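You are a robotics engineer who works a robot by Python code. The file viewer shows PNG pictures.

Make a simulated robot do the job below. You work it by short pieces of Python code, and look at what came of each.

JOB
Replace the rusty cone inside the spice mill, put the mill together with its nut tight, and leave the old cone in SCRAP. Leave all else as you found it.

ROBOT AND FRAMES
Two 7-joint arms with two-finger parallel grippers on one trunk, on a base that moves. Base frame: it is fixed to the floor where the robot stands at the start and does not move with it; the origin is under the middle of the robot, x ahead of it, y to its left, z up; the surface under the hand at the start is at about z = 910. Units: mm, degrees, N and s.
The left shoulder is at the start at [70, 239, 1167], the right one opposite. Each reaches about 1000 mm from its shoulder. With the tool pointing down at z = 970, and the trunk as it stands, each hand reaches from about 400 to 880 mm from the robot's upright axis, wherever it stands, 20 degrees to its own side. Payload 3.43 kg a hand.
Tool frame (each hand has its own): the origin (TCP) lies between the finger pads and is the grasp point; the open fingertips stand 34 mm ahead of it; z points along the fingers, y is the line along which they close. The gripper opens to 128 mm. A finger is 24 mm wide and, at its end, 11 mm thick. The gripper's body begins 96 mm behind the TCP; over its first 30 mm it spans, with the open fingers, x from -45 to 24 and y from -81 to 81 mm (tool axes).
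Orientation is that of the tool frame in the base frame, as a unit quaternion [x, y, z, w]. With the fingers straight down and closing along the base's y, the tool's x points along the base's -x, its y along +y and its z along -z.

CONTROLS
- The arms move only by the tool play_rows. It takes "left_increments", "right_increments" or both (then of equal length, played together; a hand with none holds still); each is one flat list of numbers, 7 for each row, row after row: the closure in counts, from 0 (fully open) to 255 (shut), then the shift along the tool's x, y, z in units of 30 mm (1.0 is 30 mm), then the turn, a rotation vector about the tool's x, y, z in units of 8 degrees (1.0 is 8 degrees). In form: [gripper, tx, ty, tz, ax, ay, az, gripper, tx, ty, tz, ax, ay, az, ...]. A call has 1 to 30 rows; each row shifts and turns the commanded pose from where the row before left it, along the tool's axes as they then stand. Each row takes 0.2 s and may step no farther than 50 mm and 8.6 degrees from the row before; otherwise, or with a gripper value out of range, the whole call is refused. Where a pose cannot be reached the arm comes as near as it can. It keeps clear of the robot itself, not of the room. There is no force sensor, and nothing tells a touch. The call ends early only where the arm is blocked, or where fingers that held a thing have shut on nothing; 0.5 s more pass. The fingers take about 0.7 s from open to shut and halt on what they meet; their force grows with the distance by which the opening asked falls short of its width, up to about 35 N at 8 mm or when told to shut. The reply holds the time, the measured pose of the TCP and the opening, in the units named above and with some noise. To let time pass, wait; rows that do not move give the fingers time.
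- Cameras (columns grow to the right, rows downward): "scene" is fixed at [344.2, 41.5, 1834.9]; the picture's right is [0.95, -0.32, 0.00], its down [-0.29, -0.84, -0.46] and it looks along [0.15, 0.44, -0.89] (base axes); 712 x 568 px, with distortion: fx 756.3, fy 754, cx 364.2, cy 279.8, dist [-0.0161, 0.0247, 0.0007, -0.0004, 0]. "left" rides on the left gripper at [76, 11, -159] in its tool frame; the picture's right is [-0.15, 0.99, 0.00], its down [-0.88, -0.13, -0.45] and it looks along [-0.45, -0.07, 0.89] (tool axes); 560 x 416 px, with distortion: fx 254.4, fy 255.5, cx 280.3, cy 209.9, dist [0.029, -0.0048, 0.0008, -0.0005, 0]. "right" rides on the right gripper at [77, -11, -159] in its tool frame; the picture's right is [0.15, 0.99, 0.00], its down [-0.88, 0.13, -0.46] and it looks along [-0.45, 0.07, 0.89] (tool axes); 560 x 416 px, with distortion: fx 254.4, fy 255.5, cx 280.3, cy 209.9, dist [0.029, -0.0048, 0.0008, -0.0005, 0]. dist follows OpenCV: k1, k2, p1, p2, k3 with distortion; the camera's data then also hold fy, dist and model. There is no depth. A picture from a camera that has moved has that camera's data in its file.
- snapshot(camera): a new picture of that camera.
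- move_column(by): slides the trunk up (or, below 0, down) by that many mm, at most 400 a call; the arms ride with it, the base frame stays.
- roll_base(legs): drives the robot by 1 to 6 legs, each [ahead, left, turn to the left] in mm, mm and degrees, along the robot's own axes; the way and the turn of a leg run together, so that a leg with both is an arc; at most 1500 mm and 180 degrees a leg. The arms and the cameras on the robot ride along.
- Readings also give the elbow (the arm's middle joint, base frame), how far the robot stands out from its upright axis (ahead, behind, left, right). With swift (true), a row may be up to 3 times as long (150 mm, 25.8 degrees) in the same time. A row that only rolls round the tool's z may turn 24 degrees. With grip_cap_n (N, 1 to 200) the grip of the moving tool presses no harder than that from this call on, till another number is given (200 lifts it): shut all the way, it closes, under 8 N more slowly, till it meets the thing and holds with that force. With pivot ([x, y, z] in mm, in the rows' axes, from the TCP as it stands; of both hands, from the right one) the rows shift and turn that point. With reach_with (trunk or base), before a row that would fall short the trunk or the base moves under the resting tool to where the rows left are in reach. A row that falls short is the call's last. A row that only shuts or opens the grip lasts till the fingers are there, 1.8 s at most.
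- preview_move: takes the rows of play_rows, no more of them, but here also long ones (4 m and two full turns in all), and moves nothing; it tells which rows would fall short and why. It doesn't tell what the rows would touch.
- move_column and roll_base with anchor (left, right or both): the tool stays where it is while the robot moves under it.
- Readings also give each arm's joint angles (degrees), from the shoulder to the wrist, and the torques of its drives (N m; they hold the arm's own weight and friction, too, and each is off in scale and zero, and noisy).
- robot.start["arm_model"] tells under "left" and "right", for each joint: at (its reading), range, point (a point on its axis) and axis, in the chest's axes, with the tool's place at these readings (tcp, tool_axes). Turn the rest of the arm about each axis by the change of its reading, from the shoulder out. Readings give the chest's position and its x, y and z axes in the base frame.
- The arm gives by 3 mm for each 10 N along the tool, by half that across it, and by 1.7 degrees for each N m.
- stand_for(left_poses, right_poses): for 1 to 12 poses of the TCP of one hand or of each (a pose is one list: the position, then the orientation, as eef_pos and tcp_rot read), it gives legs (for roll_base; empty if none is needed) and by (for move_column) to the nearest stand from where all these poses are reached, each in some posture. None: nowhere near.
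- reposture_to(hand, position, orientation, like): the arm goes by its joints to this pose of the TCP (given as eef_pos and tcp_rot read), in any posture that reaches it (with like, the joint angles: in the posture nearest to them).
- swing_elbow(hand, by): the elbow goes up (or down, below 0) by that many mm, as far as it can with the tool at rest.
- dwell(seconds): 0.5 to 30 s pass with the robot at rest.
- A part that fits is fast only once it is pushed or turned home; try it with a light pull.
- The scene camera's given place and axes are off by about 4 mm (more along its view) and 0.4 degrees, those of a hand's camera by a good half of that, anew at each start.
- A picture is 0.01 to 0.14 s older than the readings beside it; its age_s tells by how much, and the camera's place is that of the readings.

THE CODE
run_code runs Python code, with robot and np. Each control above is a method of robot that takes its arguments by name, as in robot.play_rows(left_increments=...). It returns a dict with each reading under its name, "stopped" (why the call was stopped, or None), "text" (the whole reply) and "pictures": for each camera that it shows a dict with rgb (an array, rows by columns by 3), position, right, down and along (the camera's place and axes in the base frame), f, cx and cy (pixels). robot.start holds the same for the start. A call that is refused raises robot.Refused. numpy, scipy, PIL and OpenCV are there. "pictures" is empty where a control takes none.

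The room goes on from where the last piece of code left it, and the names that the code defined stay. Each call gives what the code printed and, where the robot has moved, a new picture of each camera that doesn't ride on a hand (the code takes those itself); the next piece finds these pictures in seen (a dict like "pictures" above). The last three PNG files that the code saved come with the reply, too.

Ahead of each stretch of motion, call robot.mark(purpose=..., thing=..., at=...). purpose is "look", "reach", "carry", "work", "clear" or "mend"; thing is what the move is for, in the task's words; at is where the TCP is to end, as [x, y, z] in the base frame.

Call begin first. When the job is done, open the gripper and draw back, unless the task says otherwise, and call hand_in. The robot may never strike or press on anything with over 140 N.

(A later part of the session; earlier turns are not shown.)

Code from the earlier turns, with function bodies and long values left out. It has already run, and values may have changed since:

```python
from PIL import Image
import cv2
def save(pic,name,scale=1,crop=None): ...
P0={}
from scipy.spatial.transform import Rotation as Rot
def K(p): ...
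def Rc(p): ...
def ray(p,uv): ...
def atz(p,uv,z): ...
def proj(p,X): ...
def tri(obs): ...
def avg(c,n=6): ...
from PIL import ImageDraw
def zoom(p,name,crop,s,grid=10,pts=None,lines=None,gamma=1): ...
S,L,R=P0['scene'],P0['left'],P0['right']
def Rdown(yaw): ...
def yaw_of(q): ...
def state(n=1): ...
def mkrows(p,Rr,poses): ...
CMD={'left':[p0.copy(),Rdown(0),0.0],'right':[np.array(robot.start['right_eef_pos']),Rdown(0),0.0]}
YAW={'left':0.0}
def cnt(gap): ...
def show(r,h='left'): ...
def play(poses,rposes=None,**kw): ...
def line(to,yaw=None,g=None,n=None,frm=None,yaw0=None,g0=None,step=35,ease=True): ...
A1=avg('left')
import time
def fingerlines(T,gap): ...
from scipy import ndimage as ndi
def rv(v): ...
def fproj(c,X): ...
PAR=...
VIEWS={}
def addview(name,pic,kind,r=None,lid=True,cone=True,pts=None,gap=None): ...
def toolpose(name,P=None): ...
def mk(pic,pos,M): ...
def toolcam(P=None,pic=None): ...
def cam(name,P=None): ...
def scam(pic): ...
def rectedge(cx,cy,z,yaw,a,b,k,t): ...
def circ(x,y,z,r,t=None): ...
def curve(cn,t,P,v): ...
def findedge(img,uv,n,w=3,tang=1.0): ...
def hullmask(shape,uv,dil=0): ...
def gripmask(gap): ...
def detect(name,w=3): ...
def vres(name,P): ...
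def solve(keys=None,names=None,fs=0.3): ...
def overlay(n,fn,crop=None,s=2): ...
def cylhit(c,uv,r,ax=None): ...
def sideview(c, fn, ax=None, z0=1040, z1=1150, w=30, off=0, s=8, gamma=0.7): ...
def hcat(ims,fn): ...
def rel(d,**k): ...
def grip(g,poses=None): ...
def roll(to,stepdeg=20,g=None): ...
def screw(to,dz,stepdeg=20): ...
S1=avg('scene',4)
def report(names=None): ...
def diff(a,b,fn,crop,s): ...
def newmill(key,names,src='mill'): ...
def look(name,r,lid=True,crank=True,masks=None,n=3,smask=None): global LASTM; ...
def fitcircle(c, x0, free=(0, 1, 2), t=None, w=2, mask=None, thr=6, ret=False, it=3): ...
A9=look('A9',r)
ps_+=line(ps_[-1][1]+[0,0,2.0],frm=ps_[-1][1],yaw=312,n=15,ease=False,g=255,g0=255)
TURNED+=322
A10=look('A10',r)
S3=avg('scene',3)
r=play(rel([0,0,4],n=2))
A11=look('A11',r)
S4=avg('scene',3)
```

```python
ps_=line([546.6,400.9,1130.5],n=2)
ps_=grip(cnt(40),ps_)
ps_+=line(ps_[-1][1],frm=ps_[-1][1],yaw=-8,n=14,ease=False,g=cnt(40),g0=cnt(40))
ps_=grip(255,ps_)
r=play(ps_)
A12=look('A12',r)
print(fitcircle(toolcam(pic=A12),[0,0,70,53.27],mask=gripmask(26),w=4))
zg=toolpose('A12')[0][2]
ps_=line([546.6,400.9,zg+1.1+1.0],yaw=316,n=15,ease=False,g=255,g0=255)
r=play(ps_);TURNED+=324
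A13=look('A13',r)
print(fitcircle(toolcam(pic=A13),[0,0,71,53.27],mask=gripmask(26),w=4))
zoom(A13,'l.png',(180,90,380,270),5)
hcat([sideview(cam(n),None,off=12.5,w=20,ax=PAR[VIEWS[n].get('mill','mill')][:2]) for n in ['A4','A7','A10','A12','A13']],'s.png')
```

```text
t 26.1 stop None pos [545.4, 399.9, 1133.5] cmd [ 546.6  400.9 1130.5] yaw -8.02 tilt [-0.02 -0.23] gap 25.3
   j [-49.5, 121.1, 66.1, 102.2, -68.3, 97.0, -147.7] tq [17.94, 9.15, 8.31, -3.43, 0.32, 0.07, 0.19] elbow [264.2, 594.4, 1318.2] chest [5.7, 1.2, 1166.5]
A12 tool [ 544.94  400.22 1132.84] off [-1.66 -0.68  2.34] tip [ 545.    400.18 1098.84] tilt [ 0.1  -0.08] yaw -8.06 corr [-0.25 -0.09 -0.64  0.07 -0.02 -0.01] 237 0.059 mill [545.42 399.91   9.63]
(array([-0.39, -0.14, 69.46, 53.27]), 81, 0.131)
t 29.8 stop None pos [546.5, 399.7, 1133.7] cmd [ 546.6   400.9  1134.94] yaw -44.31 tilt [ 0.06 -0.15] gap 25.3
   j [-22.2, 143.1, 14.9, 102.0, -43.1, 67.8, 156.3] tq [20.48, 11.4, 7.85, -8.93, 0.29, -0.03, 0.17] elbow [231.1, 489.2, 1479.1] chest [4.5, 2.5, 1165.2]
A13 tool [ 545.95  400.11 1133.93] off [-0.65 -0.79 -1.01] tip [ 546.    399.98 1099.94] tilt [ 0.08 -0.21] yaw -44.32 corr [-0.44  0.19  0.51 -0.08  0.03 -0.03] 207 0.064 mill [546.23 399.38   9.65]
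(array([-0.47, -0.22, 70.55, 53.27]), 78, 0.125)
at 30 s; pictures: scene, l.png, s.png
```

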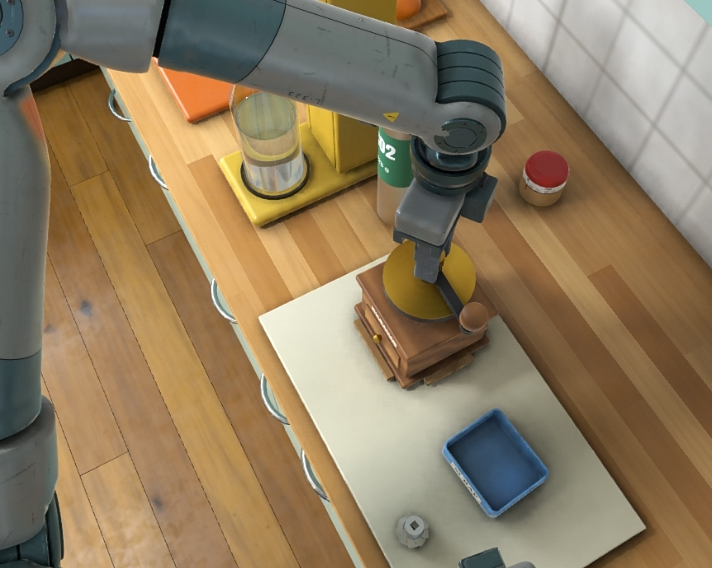

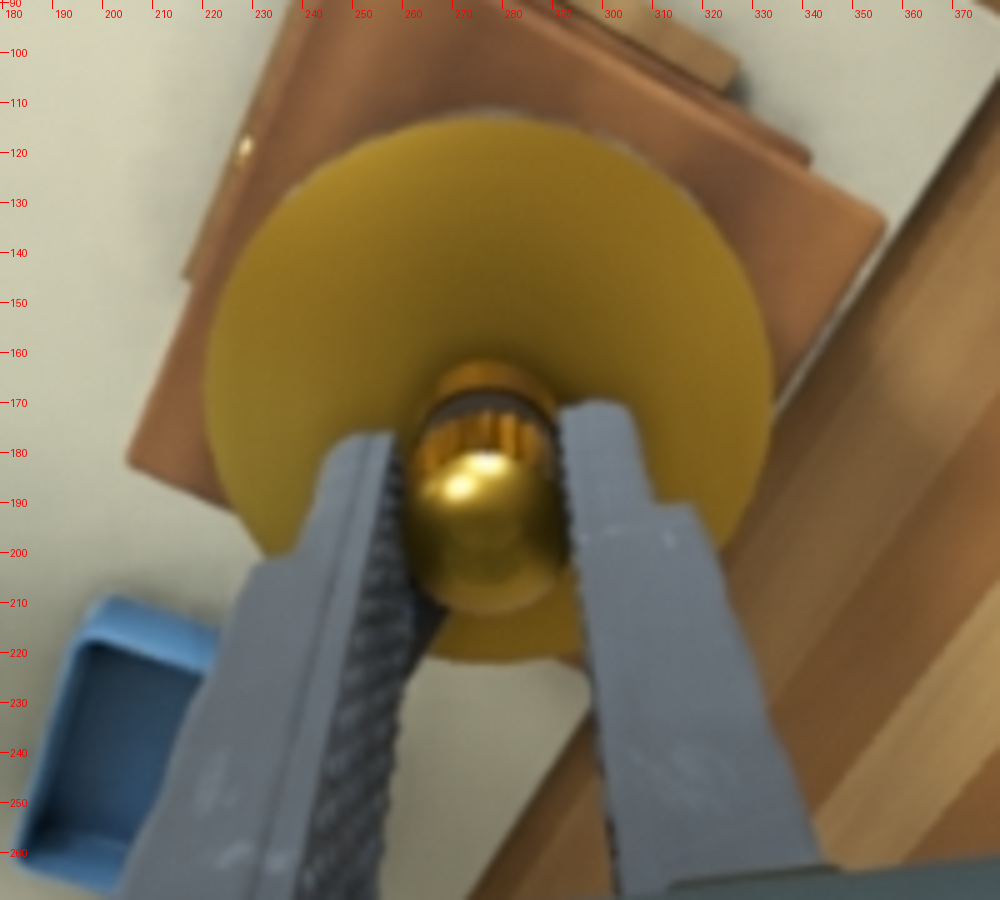

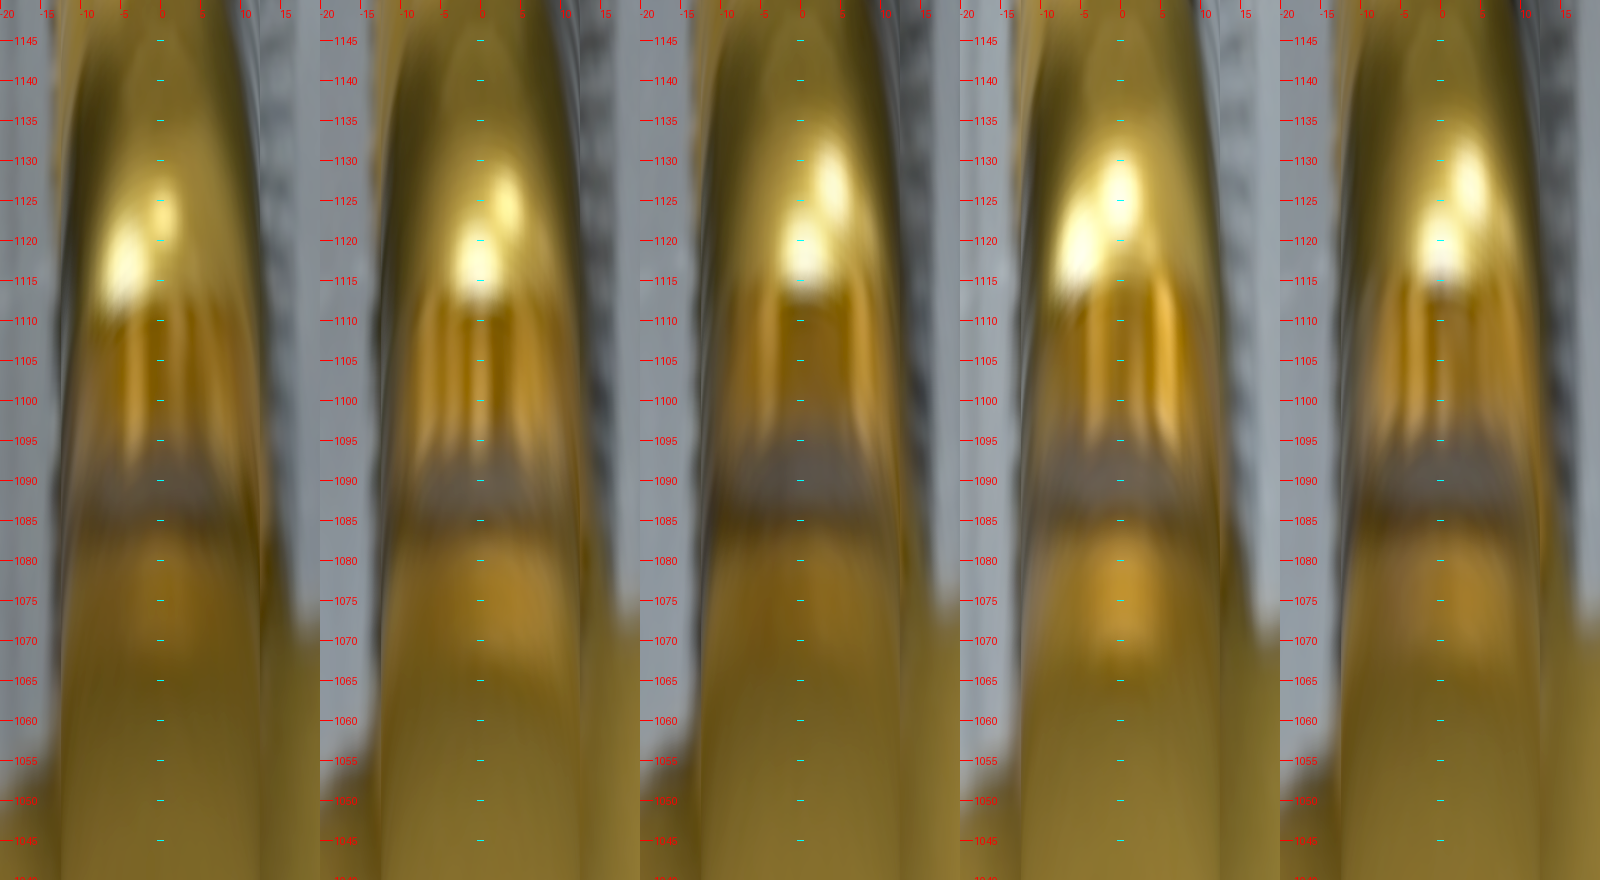

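```python
def unscrew_stroke(prev,na,nb):
    global TURNED
    z=toolpose(prev)[0][2]
    ps_=line([546.9,400.8,z-2.3],n=1)
    ps_=grip(cnt(40),ps_)
    ps_+=line(ps_[-1][1],frm=ps_[-1][1],yaw=-8,n=14,ease=False,g=cnt(40),g0=cnt(40))
    ps_=grip(255,ps_)
    r=play(ps_)
    a=look(na,r);zg=toolpose(na)[0][2]
    print(fitcircle(toolcam(pic=a),[0,0,zg-1063.4,53.27],mask=gripmask(26),w=4))
    ps_=line([546.9,400.8,zg+1.1+1.0],yaw=318,n=15,ease=False,g=255,g0=255)
    r=play(ps_);TURNED+=326
    b=look(nb,r)
    print(fitcircle(toolcam(pic=b),[0,0,toolpose(nb)[0][2]-1063.4,53.27],mask=gripmask(26),w=4))
    zoom(b,'l.png',(180,90,380,270),4)
unscrew_stroke('A13','A14','A15')
```

```text
t 34.0 stop None pos [546.7, 401.5, 1134.0] cmd [ 546.9   400.8  1131.63] yaw -8.15 tilt [-0.12 -0.11] gap 25.8
   j [-49.6, 121.5, 66.1, 101.6, -68.1, 97.0, -148.1] tq [18.93, 9.55, 9.16, -3.98, -0.15, -0.19, 0.17] elbow [268.7, 588.1, 1318.4] chest [3.7, 1.9, 1166.0]
A14 tool [ 546.81  400.21 1133.6 ] off [-0.09 -0.59  1.97] tip [ 546.76  400.16 1099.6 ] tilt [-0.08 -0.08] yaw -8.23 corr [-0.32 -0.59 -0.11  0.03  0.01  0.03] 236 0.058 mill [546.11 400.04   9.95]
(array([ 0.57, -0.1 , 70.22, 53.27]), 81, 0.131)
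t 37.7 stop None pos [547.2, 398.8, 1135.4] cmd [ 546.9  400.8 1135.7] yaw -41.94 tilt [-0.19 -0.17] gap 25.7
   j [-22.8, 142.2, 16.4, 101.6, -44.0, 69.1, 159.4] tq [22.07, 11.71, 8.53, -10.6, -0.02, 0.11, 0.18] elbow [230.9, 493.7, 1471.0] chest [6.1, 2.0, 1166.7]
A15 tool [ 547.32  399.69 1134.96] off [ 0.42 -1.11 -0.75] tip [ 547.23  399.58 1100.96] tilt [-0.15 -0.2 ] yaw -42.09 corr [-0.18 -0.25 -0.67 -0.02 -0.01 -0.11] 222 0.073 mill [546.61 399.6    9.63]
(array([ 0.5 , -0.2 , 71.28, 53.27]), 80, 0.079)
at 38 s; pictures: scene, l.png
```

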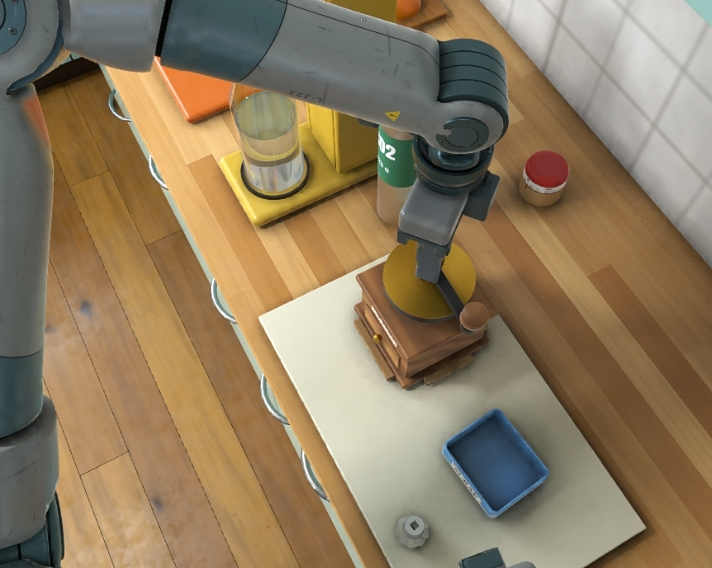

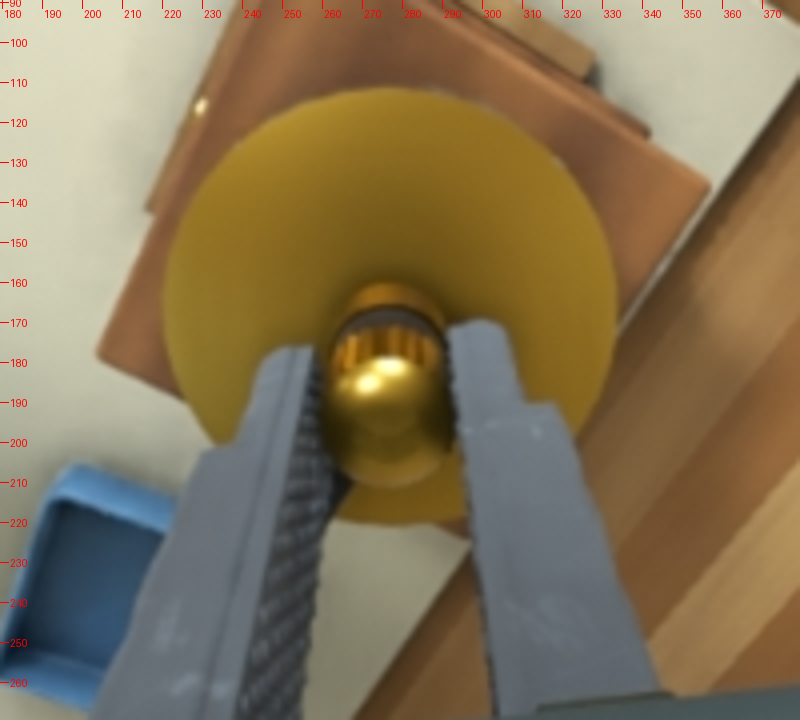

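```python
unscrew_stroke('A15','A16','A17')
```

```text
t 41.9 stop None pos [545.8, 400.3, 1135.7] cmd [ 546.9   400.8  1132.66] yaw -8.15 tilt [ 0.11 -0.01] gap 25.8
   j [-50.3, 121.2, 67.7, 101.9, -68.5, 97.9, -147.6] tq [18.0, 9.11, 8.75, -3.12, 0.48, -0.06, 0.15] elbow [268.1, 592.0, 1314.7] chest [3.8, 0.9, 1167.5]
A16 tool [ 545.66  399.89 1135.78] off [-1.24 -0.91  3.12] tip [ 545.71  399.9  1101.78] tilt [0.08 0.  ] yaw -8.20 corr [-0.51 -0.51 -0.17  0.    0.01 -0.03] 236 0.069 mill [546.28 399.65  10.04]
(array([-0.52, -0.13, 72.43, 53.27]), 81, 0.125)
t 45.6 stop None pos [546.1, 401.4, 1141.8] cmd [ 546.9   400.8  1137.88] yaw -42.20 tilt [-0.08 -0.21] gap 25.8
   j [-21.8, 144.7, 13.1, 101.2, -40.8, 67.4, 156.2] tq [17.66, 10.27, 5.38, -7.8, -0.07, -0.15, 0.15] elbow [231.5, 483.3, 1483.4] chest [3.9, 0.9, 1168.1]
A17 tool [ 546.41  400.45 1139.86] off [-0.49 -0.35  1.98] tip [ 546.34  400.3  1105.86] tilt [-0.12 -0.26] yaw -42.32 corr [-0.18 -0.47 -0.94 -0.    0.01 -0.11] 217 0.067 mill [546.15 399.3    9.88]
(array([-0.43, -0.61, 76.31, 53.27]), 78, 0.119)
at 46 s; pictures: scene, l.png
```

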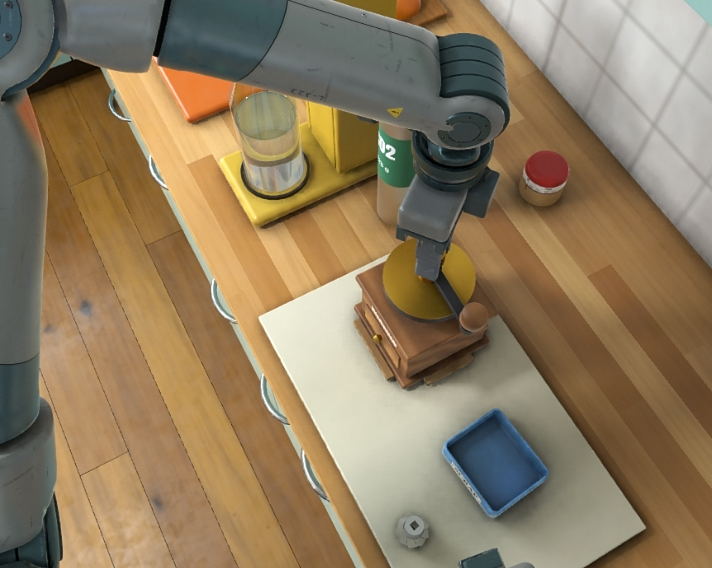

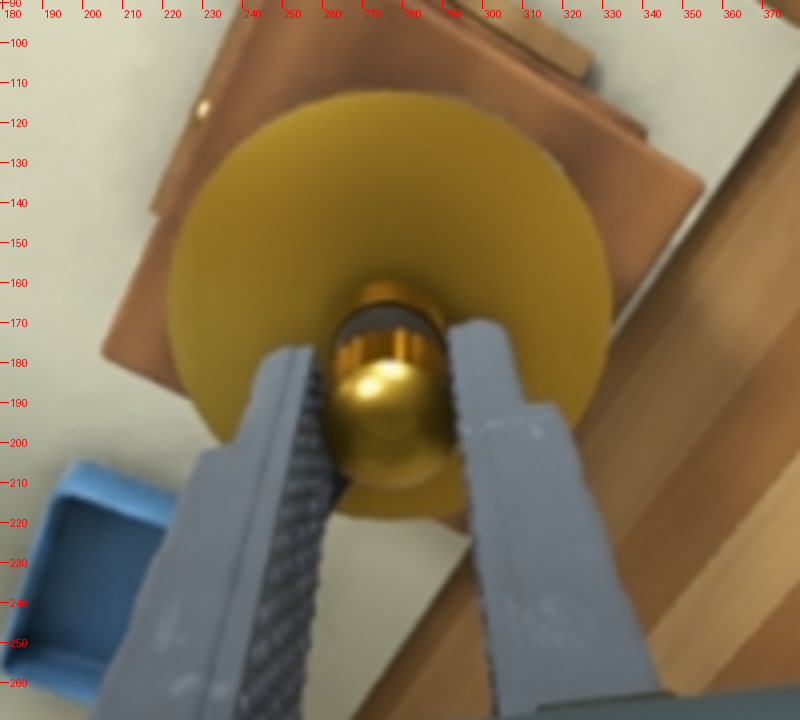

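```python
def rounded(W,rad):
    W=[np.array(w,float) for w in W];pts=[W[0]]
    rad=[rad]*(len(W)-2) if np.isscalar(rad) else rad
    for i in range(1,len(W)-1):
        a,b,c=W[i-1],W[i],W[i+1];la,lc=np.linalg.norm(b-a),np.linalg.norm(c-b)
        rr=rad[i-1];rr=(rr,rr) if np.isscalar(rr) else rr
        ra=min(rr[0],la*(1 if i==1 else .5));rc=min(rr[1],lc*(1 if i==len(W)-2 else .5))
        p=b+(a-b)*ra/la;q=b+(c-b)*rc/lc
        for t in np.linspace(0,1,16):pts.append((1-t)**2*p+2*t*(1-t)*b+t*t*q)
    pts.append(W[-1]);return np.array(pts)
def path(W,rad=40,yaw=None,g=None,n=None,step=30,yr=(0,1),gr=(0,1),frm=None,g0=None,pitch=(0,0),pr=(0,1)):
    pts=rounded([CMD['left'][0] if frm is None else frm]+list(W),rad);s=np.r_[0,np.cumsum(np.linalg.norm(np.diff(pts,axis=0),axis=1))]
    y0=YAW['left'];y1=y0 if yaw is None else yaw;g0=CMD['left'][2] if g0 is None else g0;g1=g0 if g is None else g
    n=n or int(max(2,np.ceil(s[-1]/step),np.ceil(abs(y1-y0)/(yr[1]-yr[0])/(8 if pitch!=(0,0) else 18))));out=[]
    cl=lambda u,r:float(np.clip((u-r[0])/(r[1]-r[0]),0,1))
    for i in range(1,n+1):
        u=i/n;e=0.2*u+0.8*(0.5-0.5*np.cos(np.pi*u))
        p=np.array([np.interp(e*s[-1],s,pts[:,k]) for k in range(3)])
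        out.append((g0+(g1-g0)*cl(u,gr),p,Rdown(y0+(y1-y0)*cl(u,yr))*Rot.from_euler('y',pitch[0]+(pitch[1]-pitch[0])*cl(u,pr),degrees=True)))
    YAW['left']=y1;return out
def matxy(u,v):
    m=PAR['mat'];c,s=np.cos(np.radians(m[3])),np.sin(np.radians(m[3]));return np.array([m[0]+c*u-s*v,m[1]+s*u+c*v])
def matuv(p):
    m=PAR['mat'];c,s=np.cos(np.radians(m[3])),np.sin(np.radians(m[3]));d=np.array(p[:2])-m[:2];return np.array([c*d[0]+s*d[1],-s*d[0]+c*d[1]])
c0=cam('S0')
print('tray',[matuv(atz(c0,uv,950)) for uv in [(443,443),(496,406),(550,472),(494,514)]])
print('cleats',[matuv(atz(c0,uv,928)) for uv in [(353,321.5),(387.5,379.5),(427,384.5),(474,358),(403,388)]],'cone',matuv(PAR['cone']),'mill',matuv(PAR['mill']))
NUTXY=matxy(-100,195);print(NUTXY)
robot.mark(purpose='carry',thing='nut',at=[*NUTXY,957.5])
p=CMD['left'][0]
ps_=path([[p[0],p[1],1175],[NUTXY[0]+10,NUTXY[1]-3,1150],[*NUTXY,972]],rad=[(22,50),70],yaw=280,yr=(.2,.9),n=13)
r=play(ps_)
B1=look('B1',r)
S5=avg('scene',4)
save(B1,'l.png',2);zoom(S5,'s.png',(400,245,500,345),11)
```

```text
tray [array([-20.88, -37.48]), array([ 58.92, -29.64]), array([  70.03, -126.47]), array([ -12.99, -134.84])]
cleats [array([-34.6 , 160.45]), array([-34.65,  69.3 ]), array([ 5.45, 39.73]), array([76.32, 41.39]), array([-23.22,  50.22])] cone [-100.09 -102.73] mill [ 40.26 115.09]
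[393.73 454.56]
t 47.1 stop stopped in row 5 (left hand): the held thing left the tool; the commanded pose is now the measured one pos [476.5, 420.6, 1163.5] cmd [393.73 454.56 972.  ] yaw -50.16 tilt [-0.26 -0.01] gap 0.1
   j [-11.5, 133.5, 16.5, 109.8, -49.2, 77.3, 155.9] tq [12.85, 12.78, 6.67, -7.15, 0.09, 0.09, 0.06] elbow [162.2, 545.2, 1455.5] chest [4.0, 0.7, 1167.7]
clock: 47.1
left_eef_pos: [476.5, 420.6, 1163.5]
left_tcp_rot: [0.424, 0.906, -0.001, -0.002]
left_finger_gap: 0.1
left_joint angles: [-11.5, 133.5, 16.5, 109.8, -49.2, 77.3, 155.9]
left_joint torques: [12.85, 12.78, 6.67, -7.15, 0.09, 0.09, 0.06]
left_elbow: [162.2, 545.2, 1455.5]
right_eef_pos: [442.4, 5.2, 1185.2]
right_tcp_rot: [0.001, 1.0, 0.0, -0.002]
right_finger_gap: 128.1
right_joint angles: [107.2, 13.7, -68.2, 107.6, -65.1, 108.3, -78.7]
right_joint torques: [22.13, 1.04, 8.09, -3.69, 0.17, -0.14, -0.03]
right_elbow: [470.9, -310.4, 1303.9]
left joints allow a turn about the tool's z of: [340.0, -30.0]
trunk travel left (down, up): [-647.0, 293.0]
robot x, y, heading: [1.9, 1.8, 0.1]
stands out: [551.0, 299.0, 632.0, 380.0]
chest position: [4.0, 0.7, 1167.7]
chest axes: [[1.0, -0.0002, -0.0038], [0.0002, 1.0, -0.0011], [0.0038, 0.0011, 1.0]]
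stopped in row 5 (left hand): the held thing left the tool; the commanded pose is now the measured one
B1 tool [ 476.23  421.22 1164.28] off [ 82.51 -33.34 192.28] tip [ 476.08  421.21 1130.29] tilt [-0.26 -0.02] yaw -50.20 corr [-0.3  -0.26  0.33 -0.01  0.04  0.01] 165 0.055 mill [546.09 399.51   9.76]
at 47 s; pictures: scene, l.png, s.png
```

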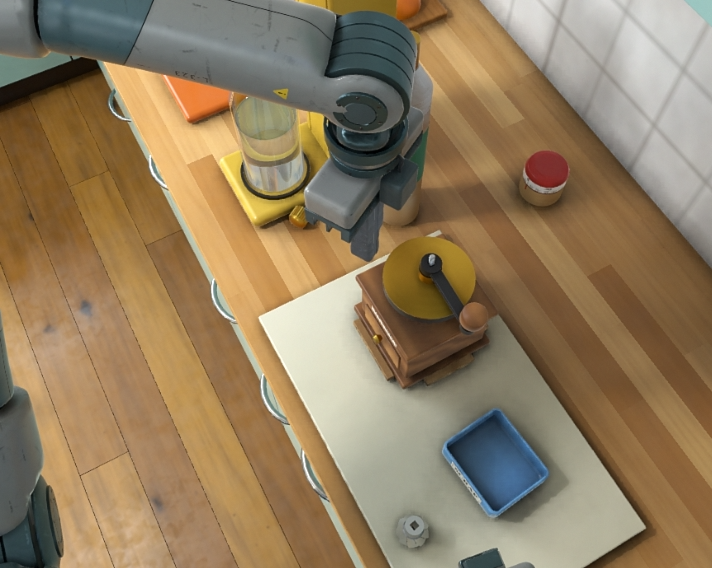

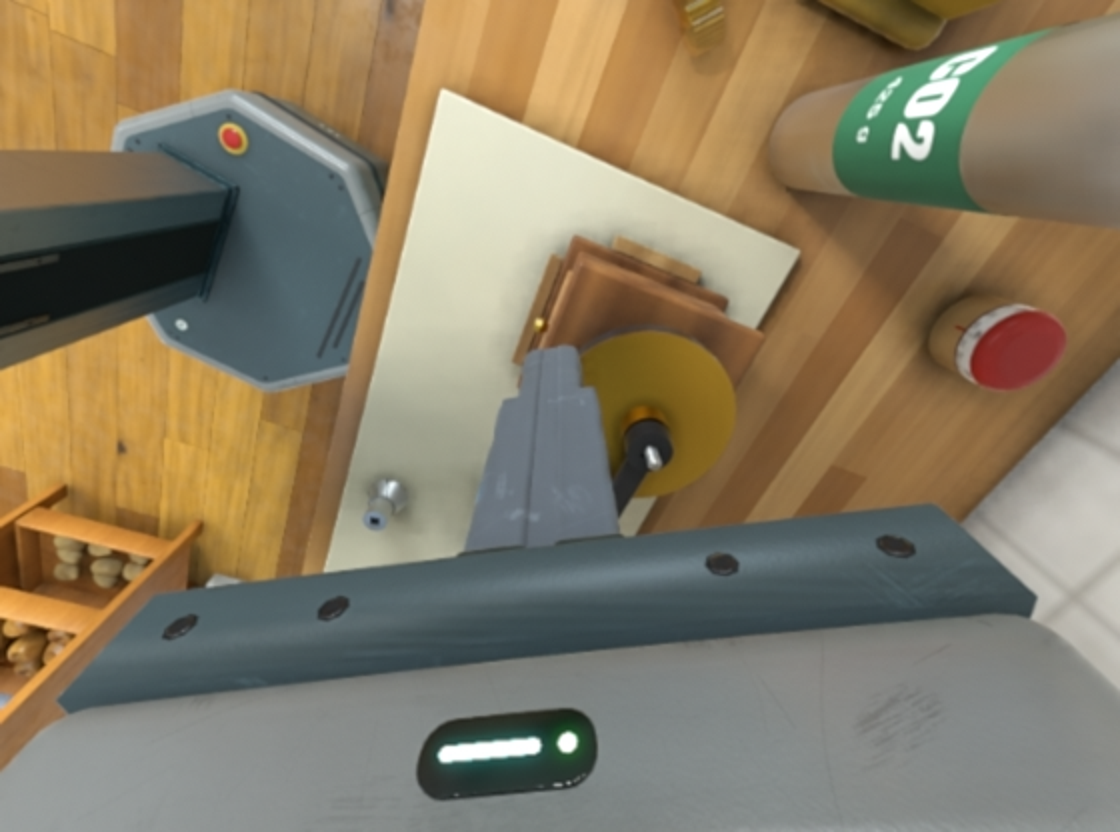

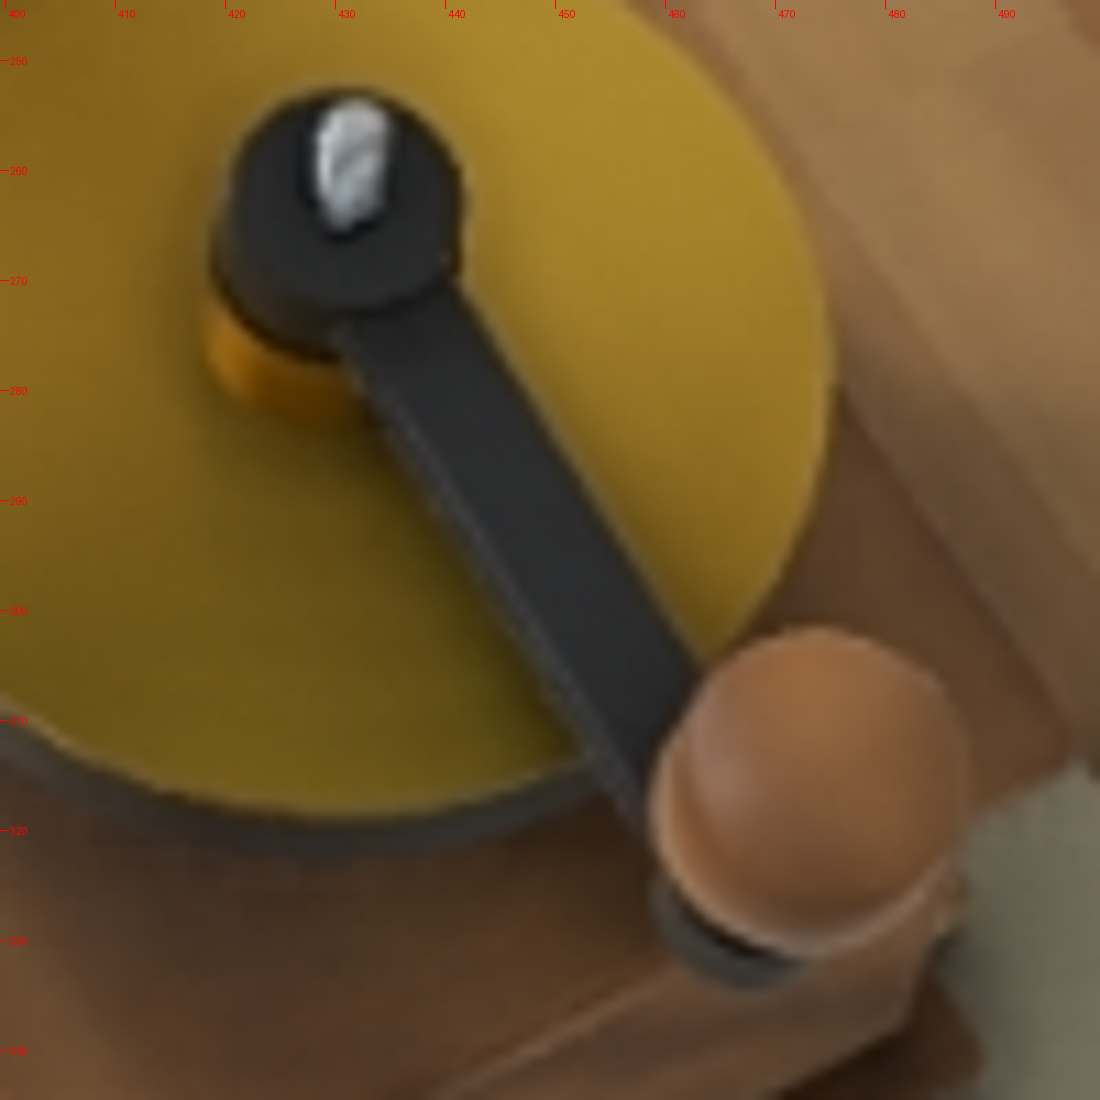

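```python
for g,q,Q in ps_: print(round(g),q,round(yaw_of(Q.as_quat()),1))
rB1=r
time.sleep(2)
S6=avg('scene',6);B1b=avg('left',4)
zoom(S6,'s.png',(260,180,340,250),14,gamma=.8)
zoom(B1b,'l.png',(280,0,460,100),6,gamma=.8)
diff(S0:=S,S6,'r.png',(0,0,712,568),2)
```

```text
255 [ 546.9   400.8  1146.93] -42.0
255 [ 543.52  402.   1162.66] -42.0
255 [ 522.74  409.37 1169.05] -43.7
255 [ 495.25  419.11 1165.98] -47.8
255 [ 463.86  430.24 1160.32] -52.0
255 [ 431.96  441.52 1147.09] -56.2
255 [ 408.84  449.65 1119.31] -60.4
255 [ 400.16  452.62 1084.16] -64.5
255 [ 398.13  453.24 1050.43] -68.7
255 [ 396.49  453.73 1021.12] -72.9
255 [395.17 454.13 997.64] -77.1
255 [394.24 454.41 981.04] -80.0
255 [393.73 454.56 972.  ] -80.0
at 47 s; pictures: s.png, l.png, r.png
```

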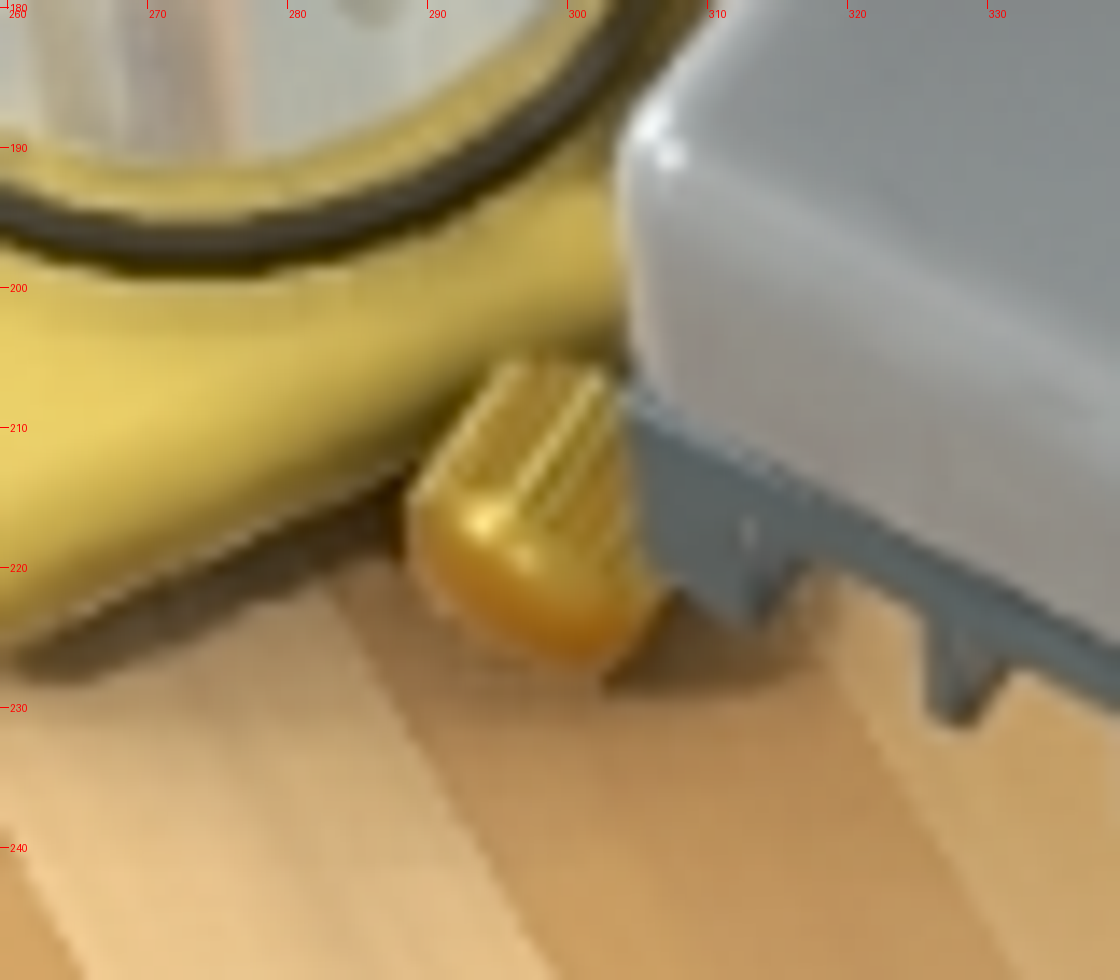

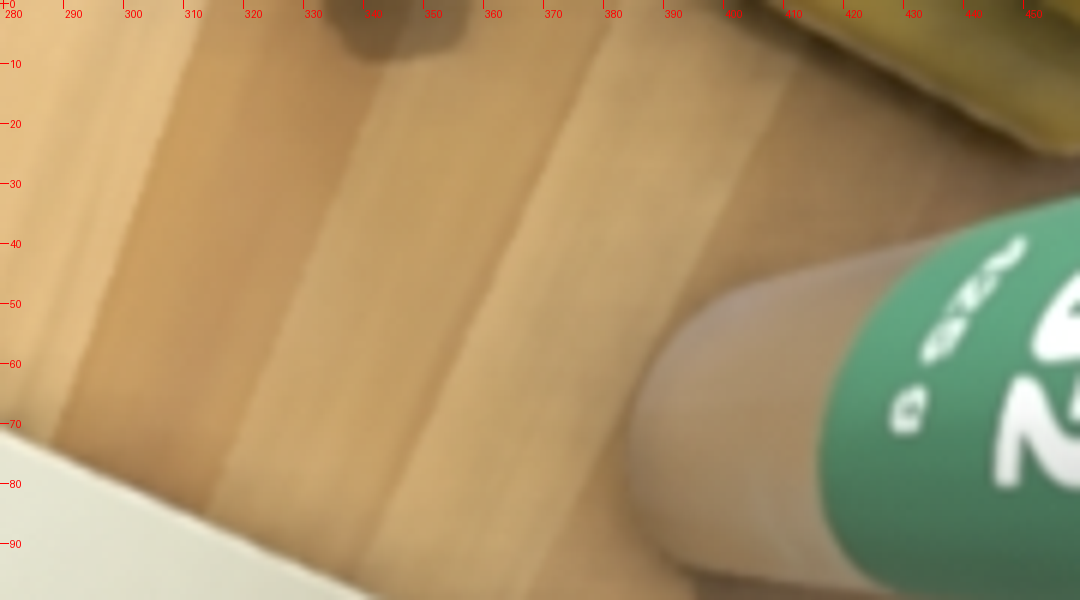

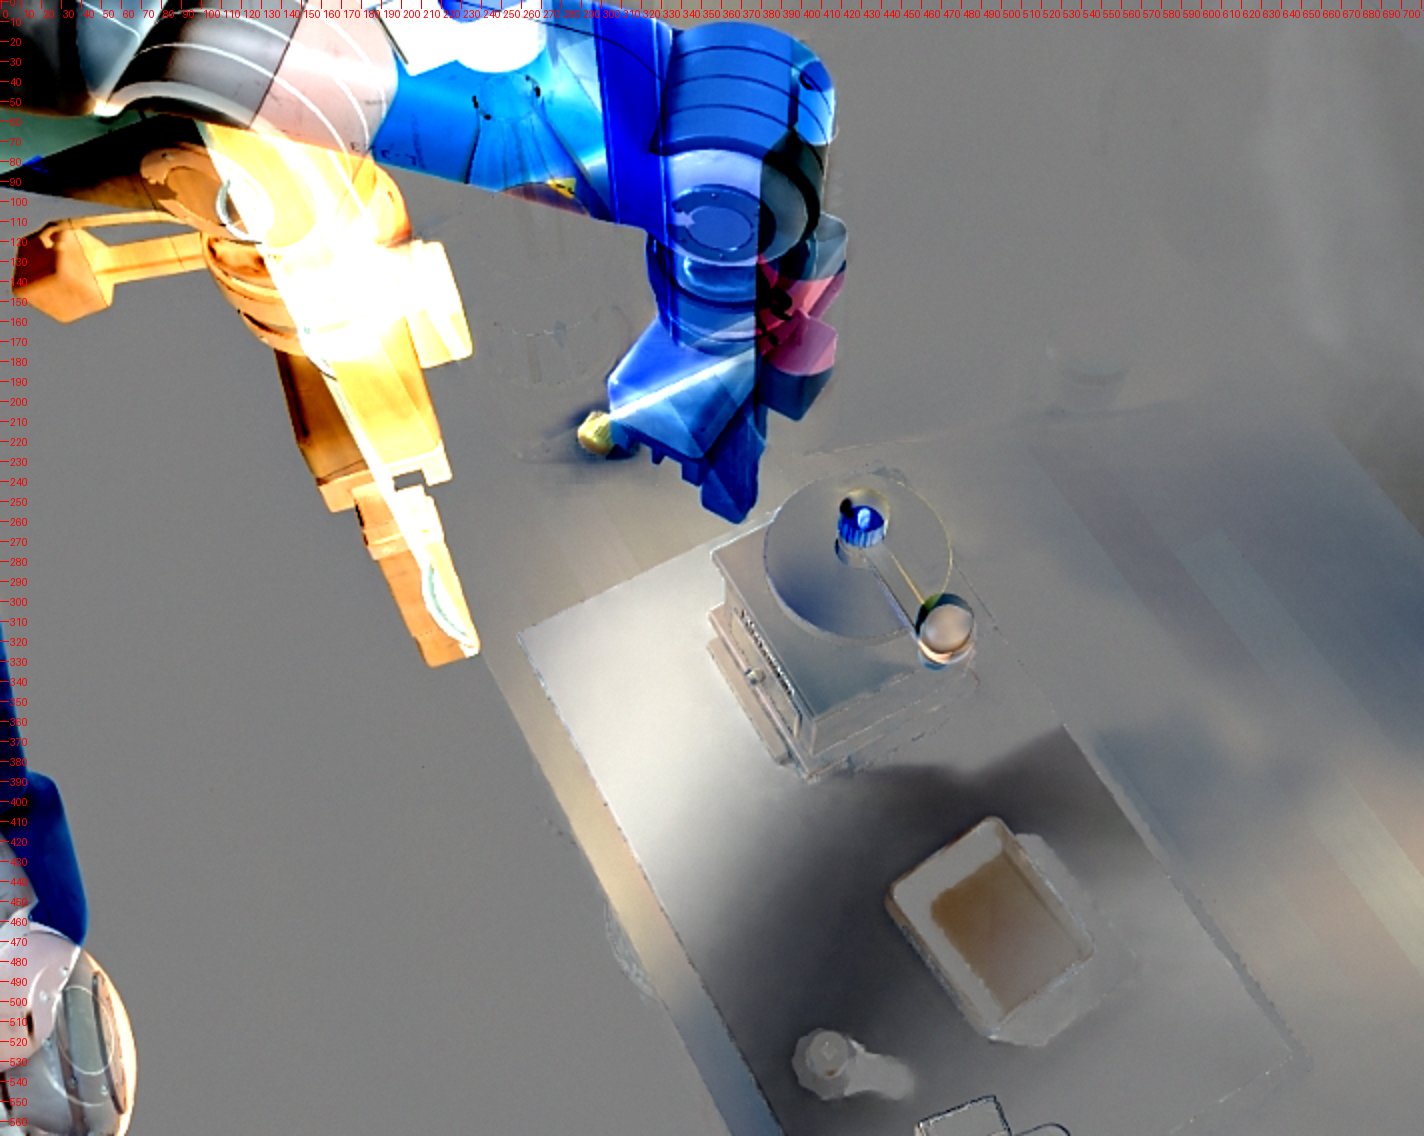

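```python
CMD['left']=[np.array(rB1['left_eef_pos']),Rot.from_matrix(toolpose('B1')[1]),255.];CMD['left'][0]=toolpose('B1')[0];YAW['left']=309.8
VIEWS['B1']['cmd']=CMD['left'][0].copy()
c0=cam('S0')
print('knurl lines',[atz(c0,uv,z) for uv,z in [((296.3,215.3),936),((302.3,206.3),936),((289.5,214.7),928),((296,205.7),928)]])
print('centre',atz(c0,(299.5,215.5),925))
zoom(A1,'l.png',(380,10,560,200),6);zoom(S,'s.png',(190,0,440,240),5);zoom(P0['left'],'r.png',(370,110,560,300),6)
```

```text
knurl lines [array([440.02, 607.45, 936.  ]), array([452.22, 619.01, 936.  ]), array([432.13, 616.52, 928.  ]), array([445.05, 627.98, 928.  ])]
centre [445.36 612.58 925.  ]
at 47 s; pictures: l.png, s.png, r.png
```

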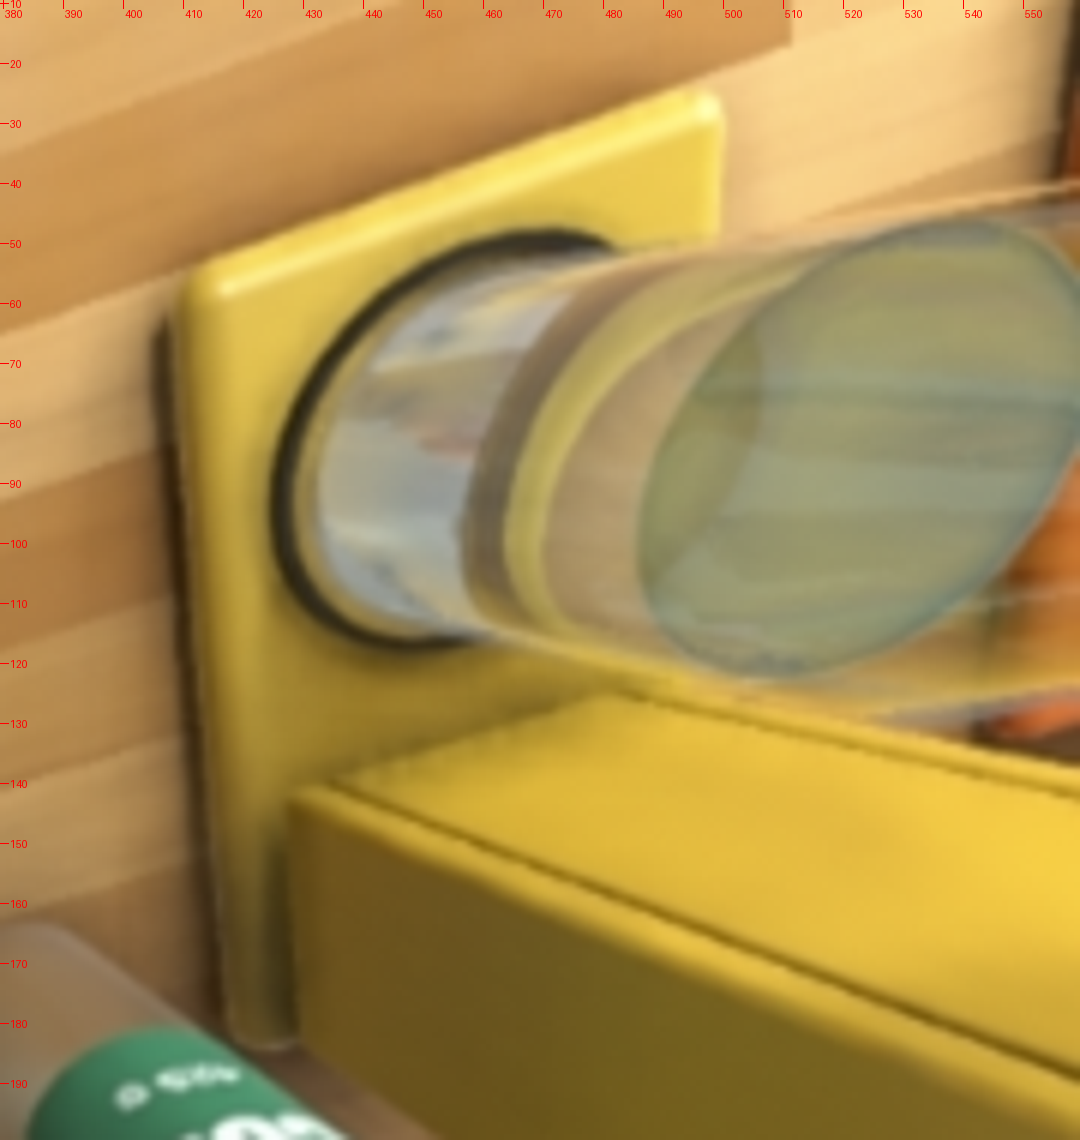

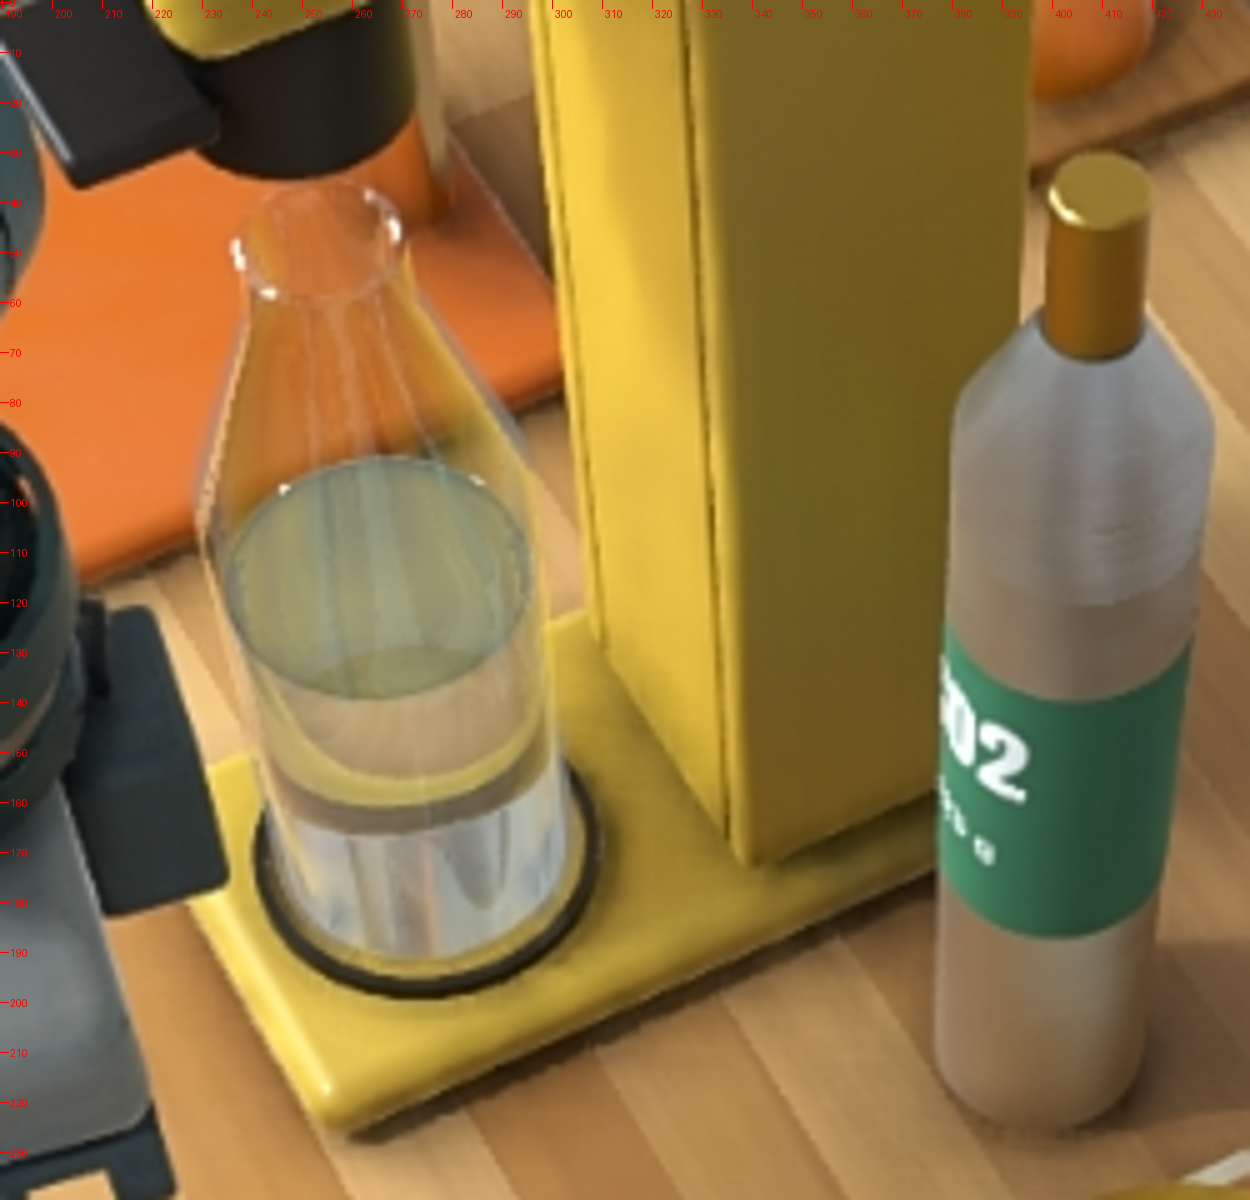

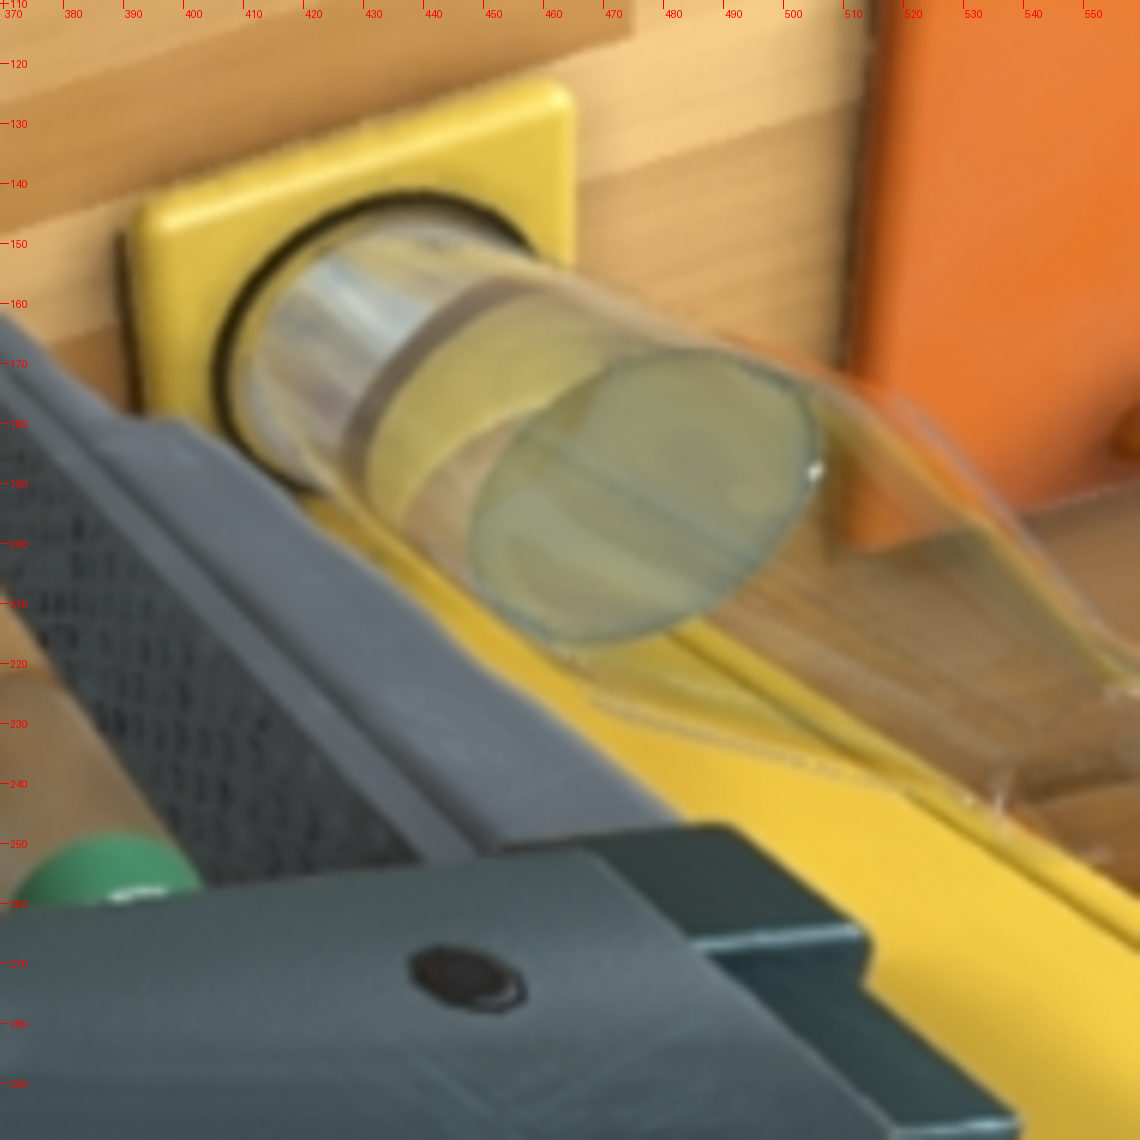

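```python
cS,cA1,cA2,cL=cam('S0'),cam('A1'),cam('A2'),cam('L0')
print('base corner hi',tri([(cS,(255,217)),(cA1,(416.5,57.5)),(cL,(397,146.5))]))
print('base corner foot',tri([(cS,(259,227.5)),(cA1,(405.5,63)),(cL,(389,148.5))]))
print('column foot',tri([(cS,(340,172.5)),(cA1,(427.5,142))]))
print('water centre',tri([(cS,(265,115)),(cA1,(524,84)),(cL,(477,192))]))
print('plank corner',tri([(cA1,(511.5,16.5)),(cL,(475,115.3))]))
# counter height by plane sweep of the wood grain
def ortho(c,z,x0,x1,y0,y1,s=1):
    X,Y=np.meshgrid(np.arange(x0,x1,1/s),np.arange(y1,y0,-1/s));uv=fproj(c,np.c_[X.ravel(),Y.ravel(),np.full(X.size,z)]).reshape(X.shape+(2,)).astype(np.float32)
    return cv2.remap(c['rgb'],uv[...,0],uv[...,1],cv2.INTER_CUBIC)
def hp(a): g=np.log(a.mean(2)+5);return ndi.gaussian_filter(g,1.5)-ndi.gaussian_filter(g,6)
for a,b in [('L0','A2'),('L0','A1'),('L0','A6'),('A1','A6'),('S0','A6')]:
    zs=np.arange(895,930,1.);box=(480,545,530,585) if 'L0' not in(a,b) else (365,420,515,600)
    sc=[np.corrcoef(hp(ortho(cam(a),z,*box)).ravel(),hp(ortho(cam(b),z,*box)).ravel())[0,1] for z in zs];print(a,b,zs[np.nanargmax(sc)],np.nanmax(sc))
for z in [1150,1180,1200,1230,1260]: print(z,fproj(cS,np.array([[437,688,z]])))
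# hand outline: scene pictures with known tool poses, in tool axes
def intool(c,name):
    p,Rm=toolpose(name);return mk(c,Rm.T@(c['position']-p),np.array([c['right'],c['down'],c['along']])@Rm)
ta,tb=intool(cS,'L0'),intool(scam(S1),'A6')
print('cam housing',tri([(ta,(33,137)),(tb,(542,137))]))
def planeview(c,fn,y=0,s=4):
    X,Z=np.meshgrid(np.arange(130,-110,-1/s),np.arange(-260,50,1/s));uv=fproj(c,np.c_[X.ravel(),np.full(X.size,y),Z.ravel()]).reshape(X.shape+(2,)).astype(np.float32)
    im=Image.fromarray(cv2.remap(c['rgb'],uv[...,0],uv[...,1],cv2.INTER_CUBIC));d=ImageDraw.Draw(im)
    for x in range(-100,130,20): d.line([(130-x)*s,0,(130-x)*s,im.height],fill='red' if x==0 else 'yellow');d.text(((130-x)*s+2,5),str(x),fill='red')
    for z in range(-240,50,20): d.text((2,(z+260)*s),str(z),fill='red')
    if fn: im.save(fn)
    return im
hcat([planeview(ta,None,s=3),planeview(tb,None,s=3)],'s.png')
im=Image.fromarray(ortho(scam(S6),926,380,520,560,680,8));d=ImageDraw.Draw(im)
for x in range(380,520,10): d.text(((x-380)*8,2),'|%d'%x,fill='red')
for y in range(560,680,10): d.text((2,(680-y)*8-5),'- %d'%y,fill='red')
im.save('l.png')
```

```text
base corner hi (array([384.78, 630.52, 924.17]), [array([-0.4,  0.4]), array([-0. ,  0.3]), array([0.2, 0.2])])
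base corner foot (array([388.28, 618.6 , 914.85]), [array([ 1. , -0.5]), array([ 0.3, -0.9]), array([-0.3, -0.2])])
column foot (array([521.96, 665.43, 922.06]), [array([-0.4,  0.6]), array([0.4, 0.5])])
water centre (array([ 431.84,  696.49, 1052.62]), [array([-1.1, -0.3]), array([-0.9,  1.4]), array([-0.1, -0.1])])
plank corner (array([352.74, 771.32, 909.84]), [array([-0.3,  0. ]), array([0.3, 0. ])])
L0 A2 923.0 0.12637033703297493
L0 A1 908.0 0.5336600296282445
L0 A6 906.0 0.12254521393801335
A1 A6 905.0 0.9690558332147773
S0 A6 906.0 0.9666650687548565
1150 [[260.65  65.63]]
1180 [[257.57  47.21]]
1200 [[255.4   34.29]]
1230 [[251.99  13.88]]
1260 [[248.34  -7.89]]
cam housing (array([  81.92,   10.7 , -168.03]), [array([-0.3, -0. ]), array([-0.2,  0.1])])
at 47 s; pictures: s.png, l.png
```

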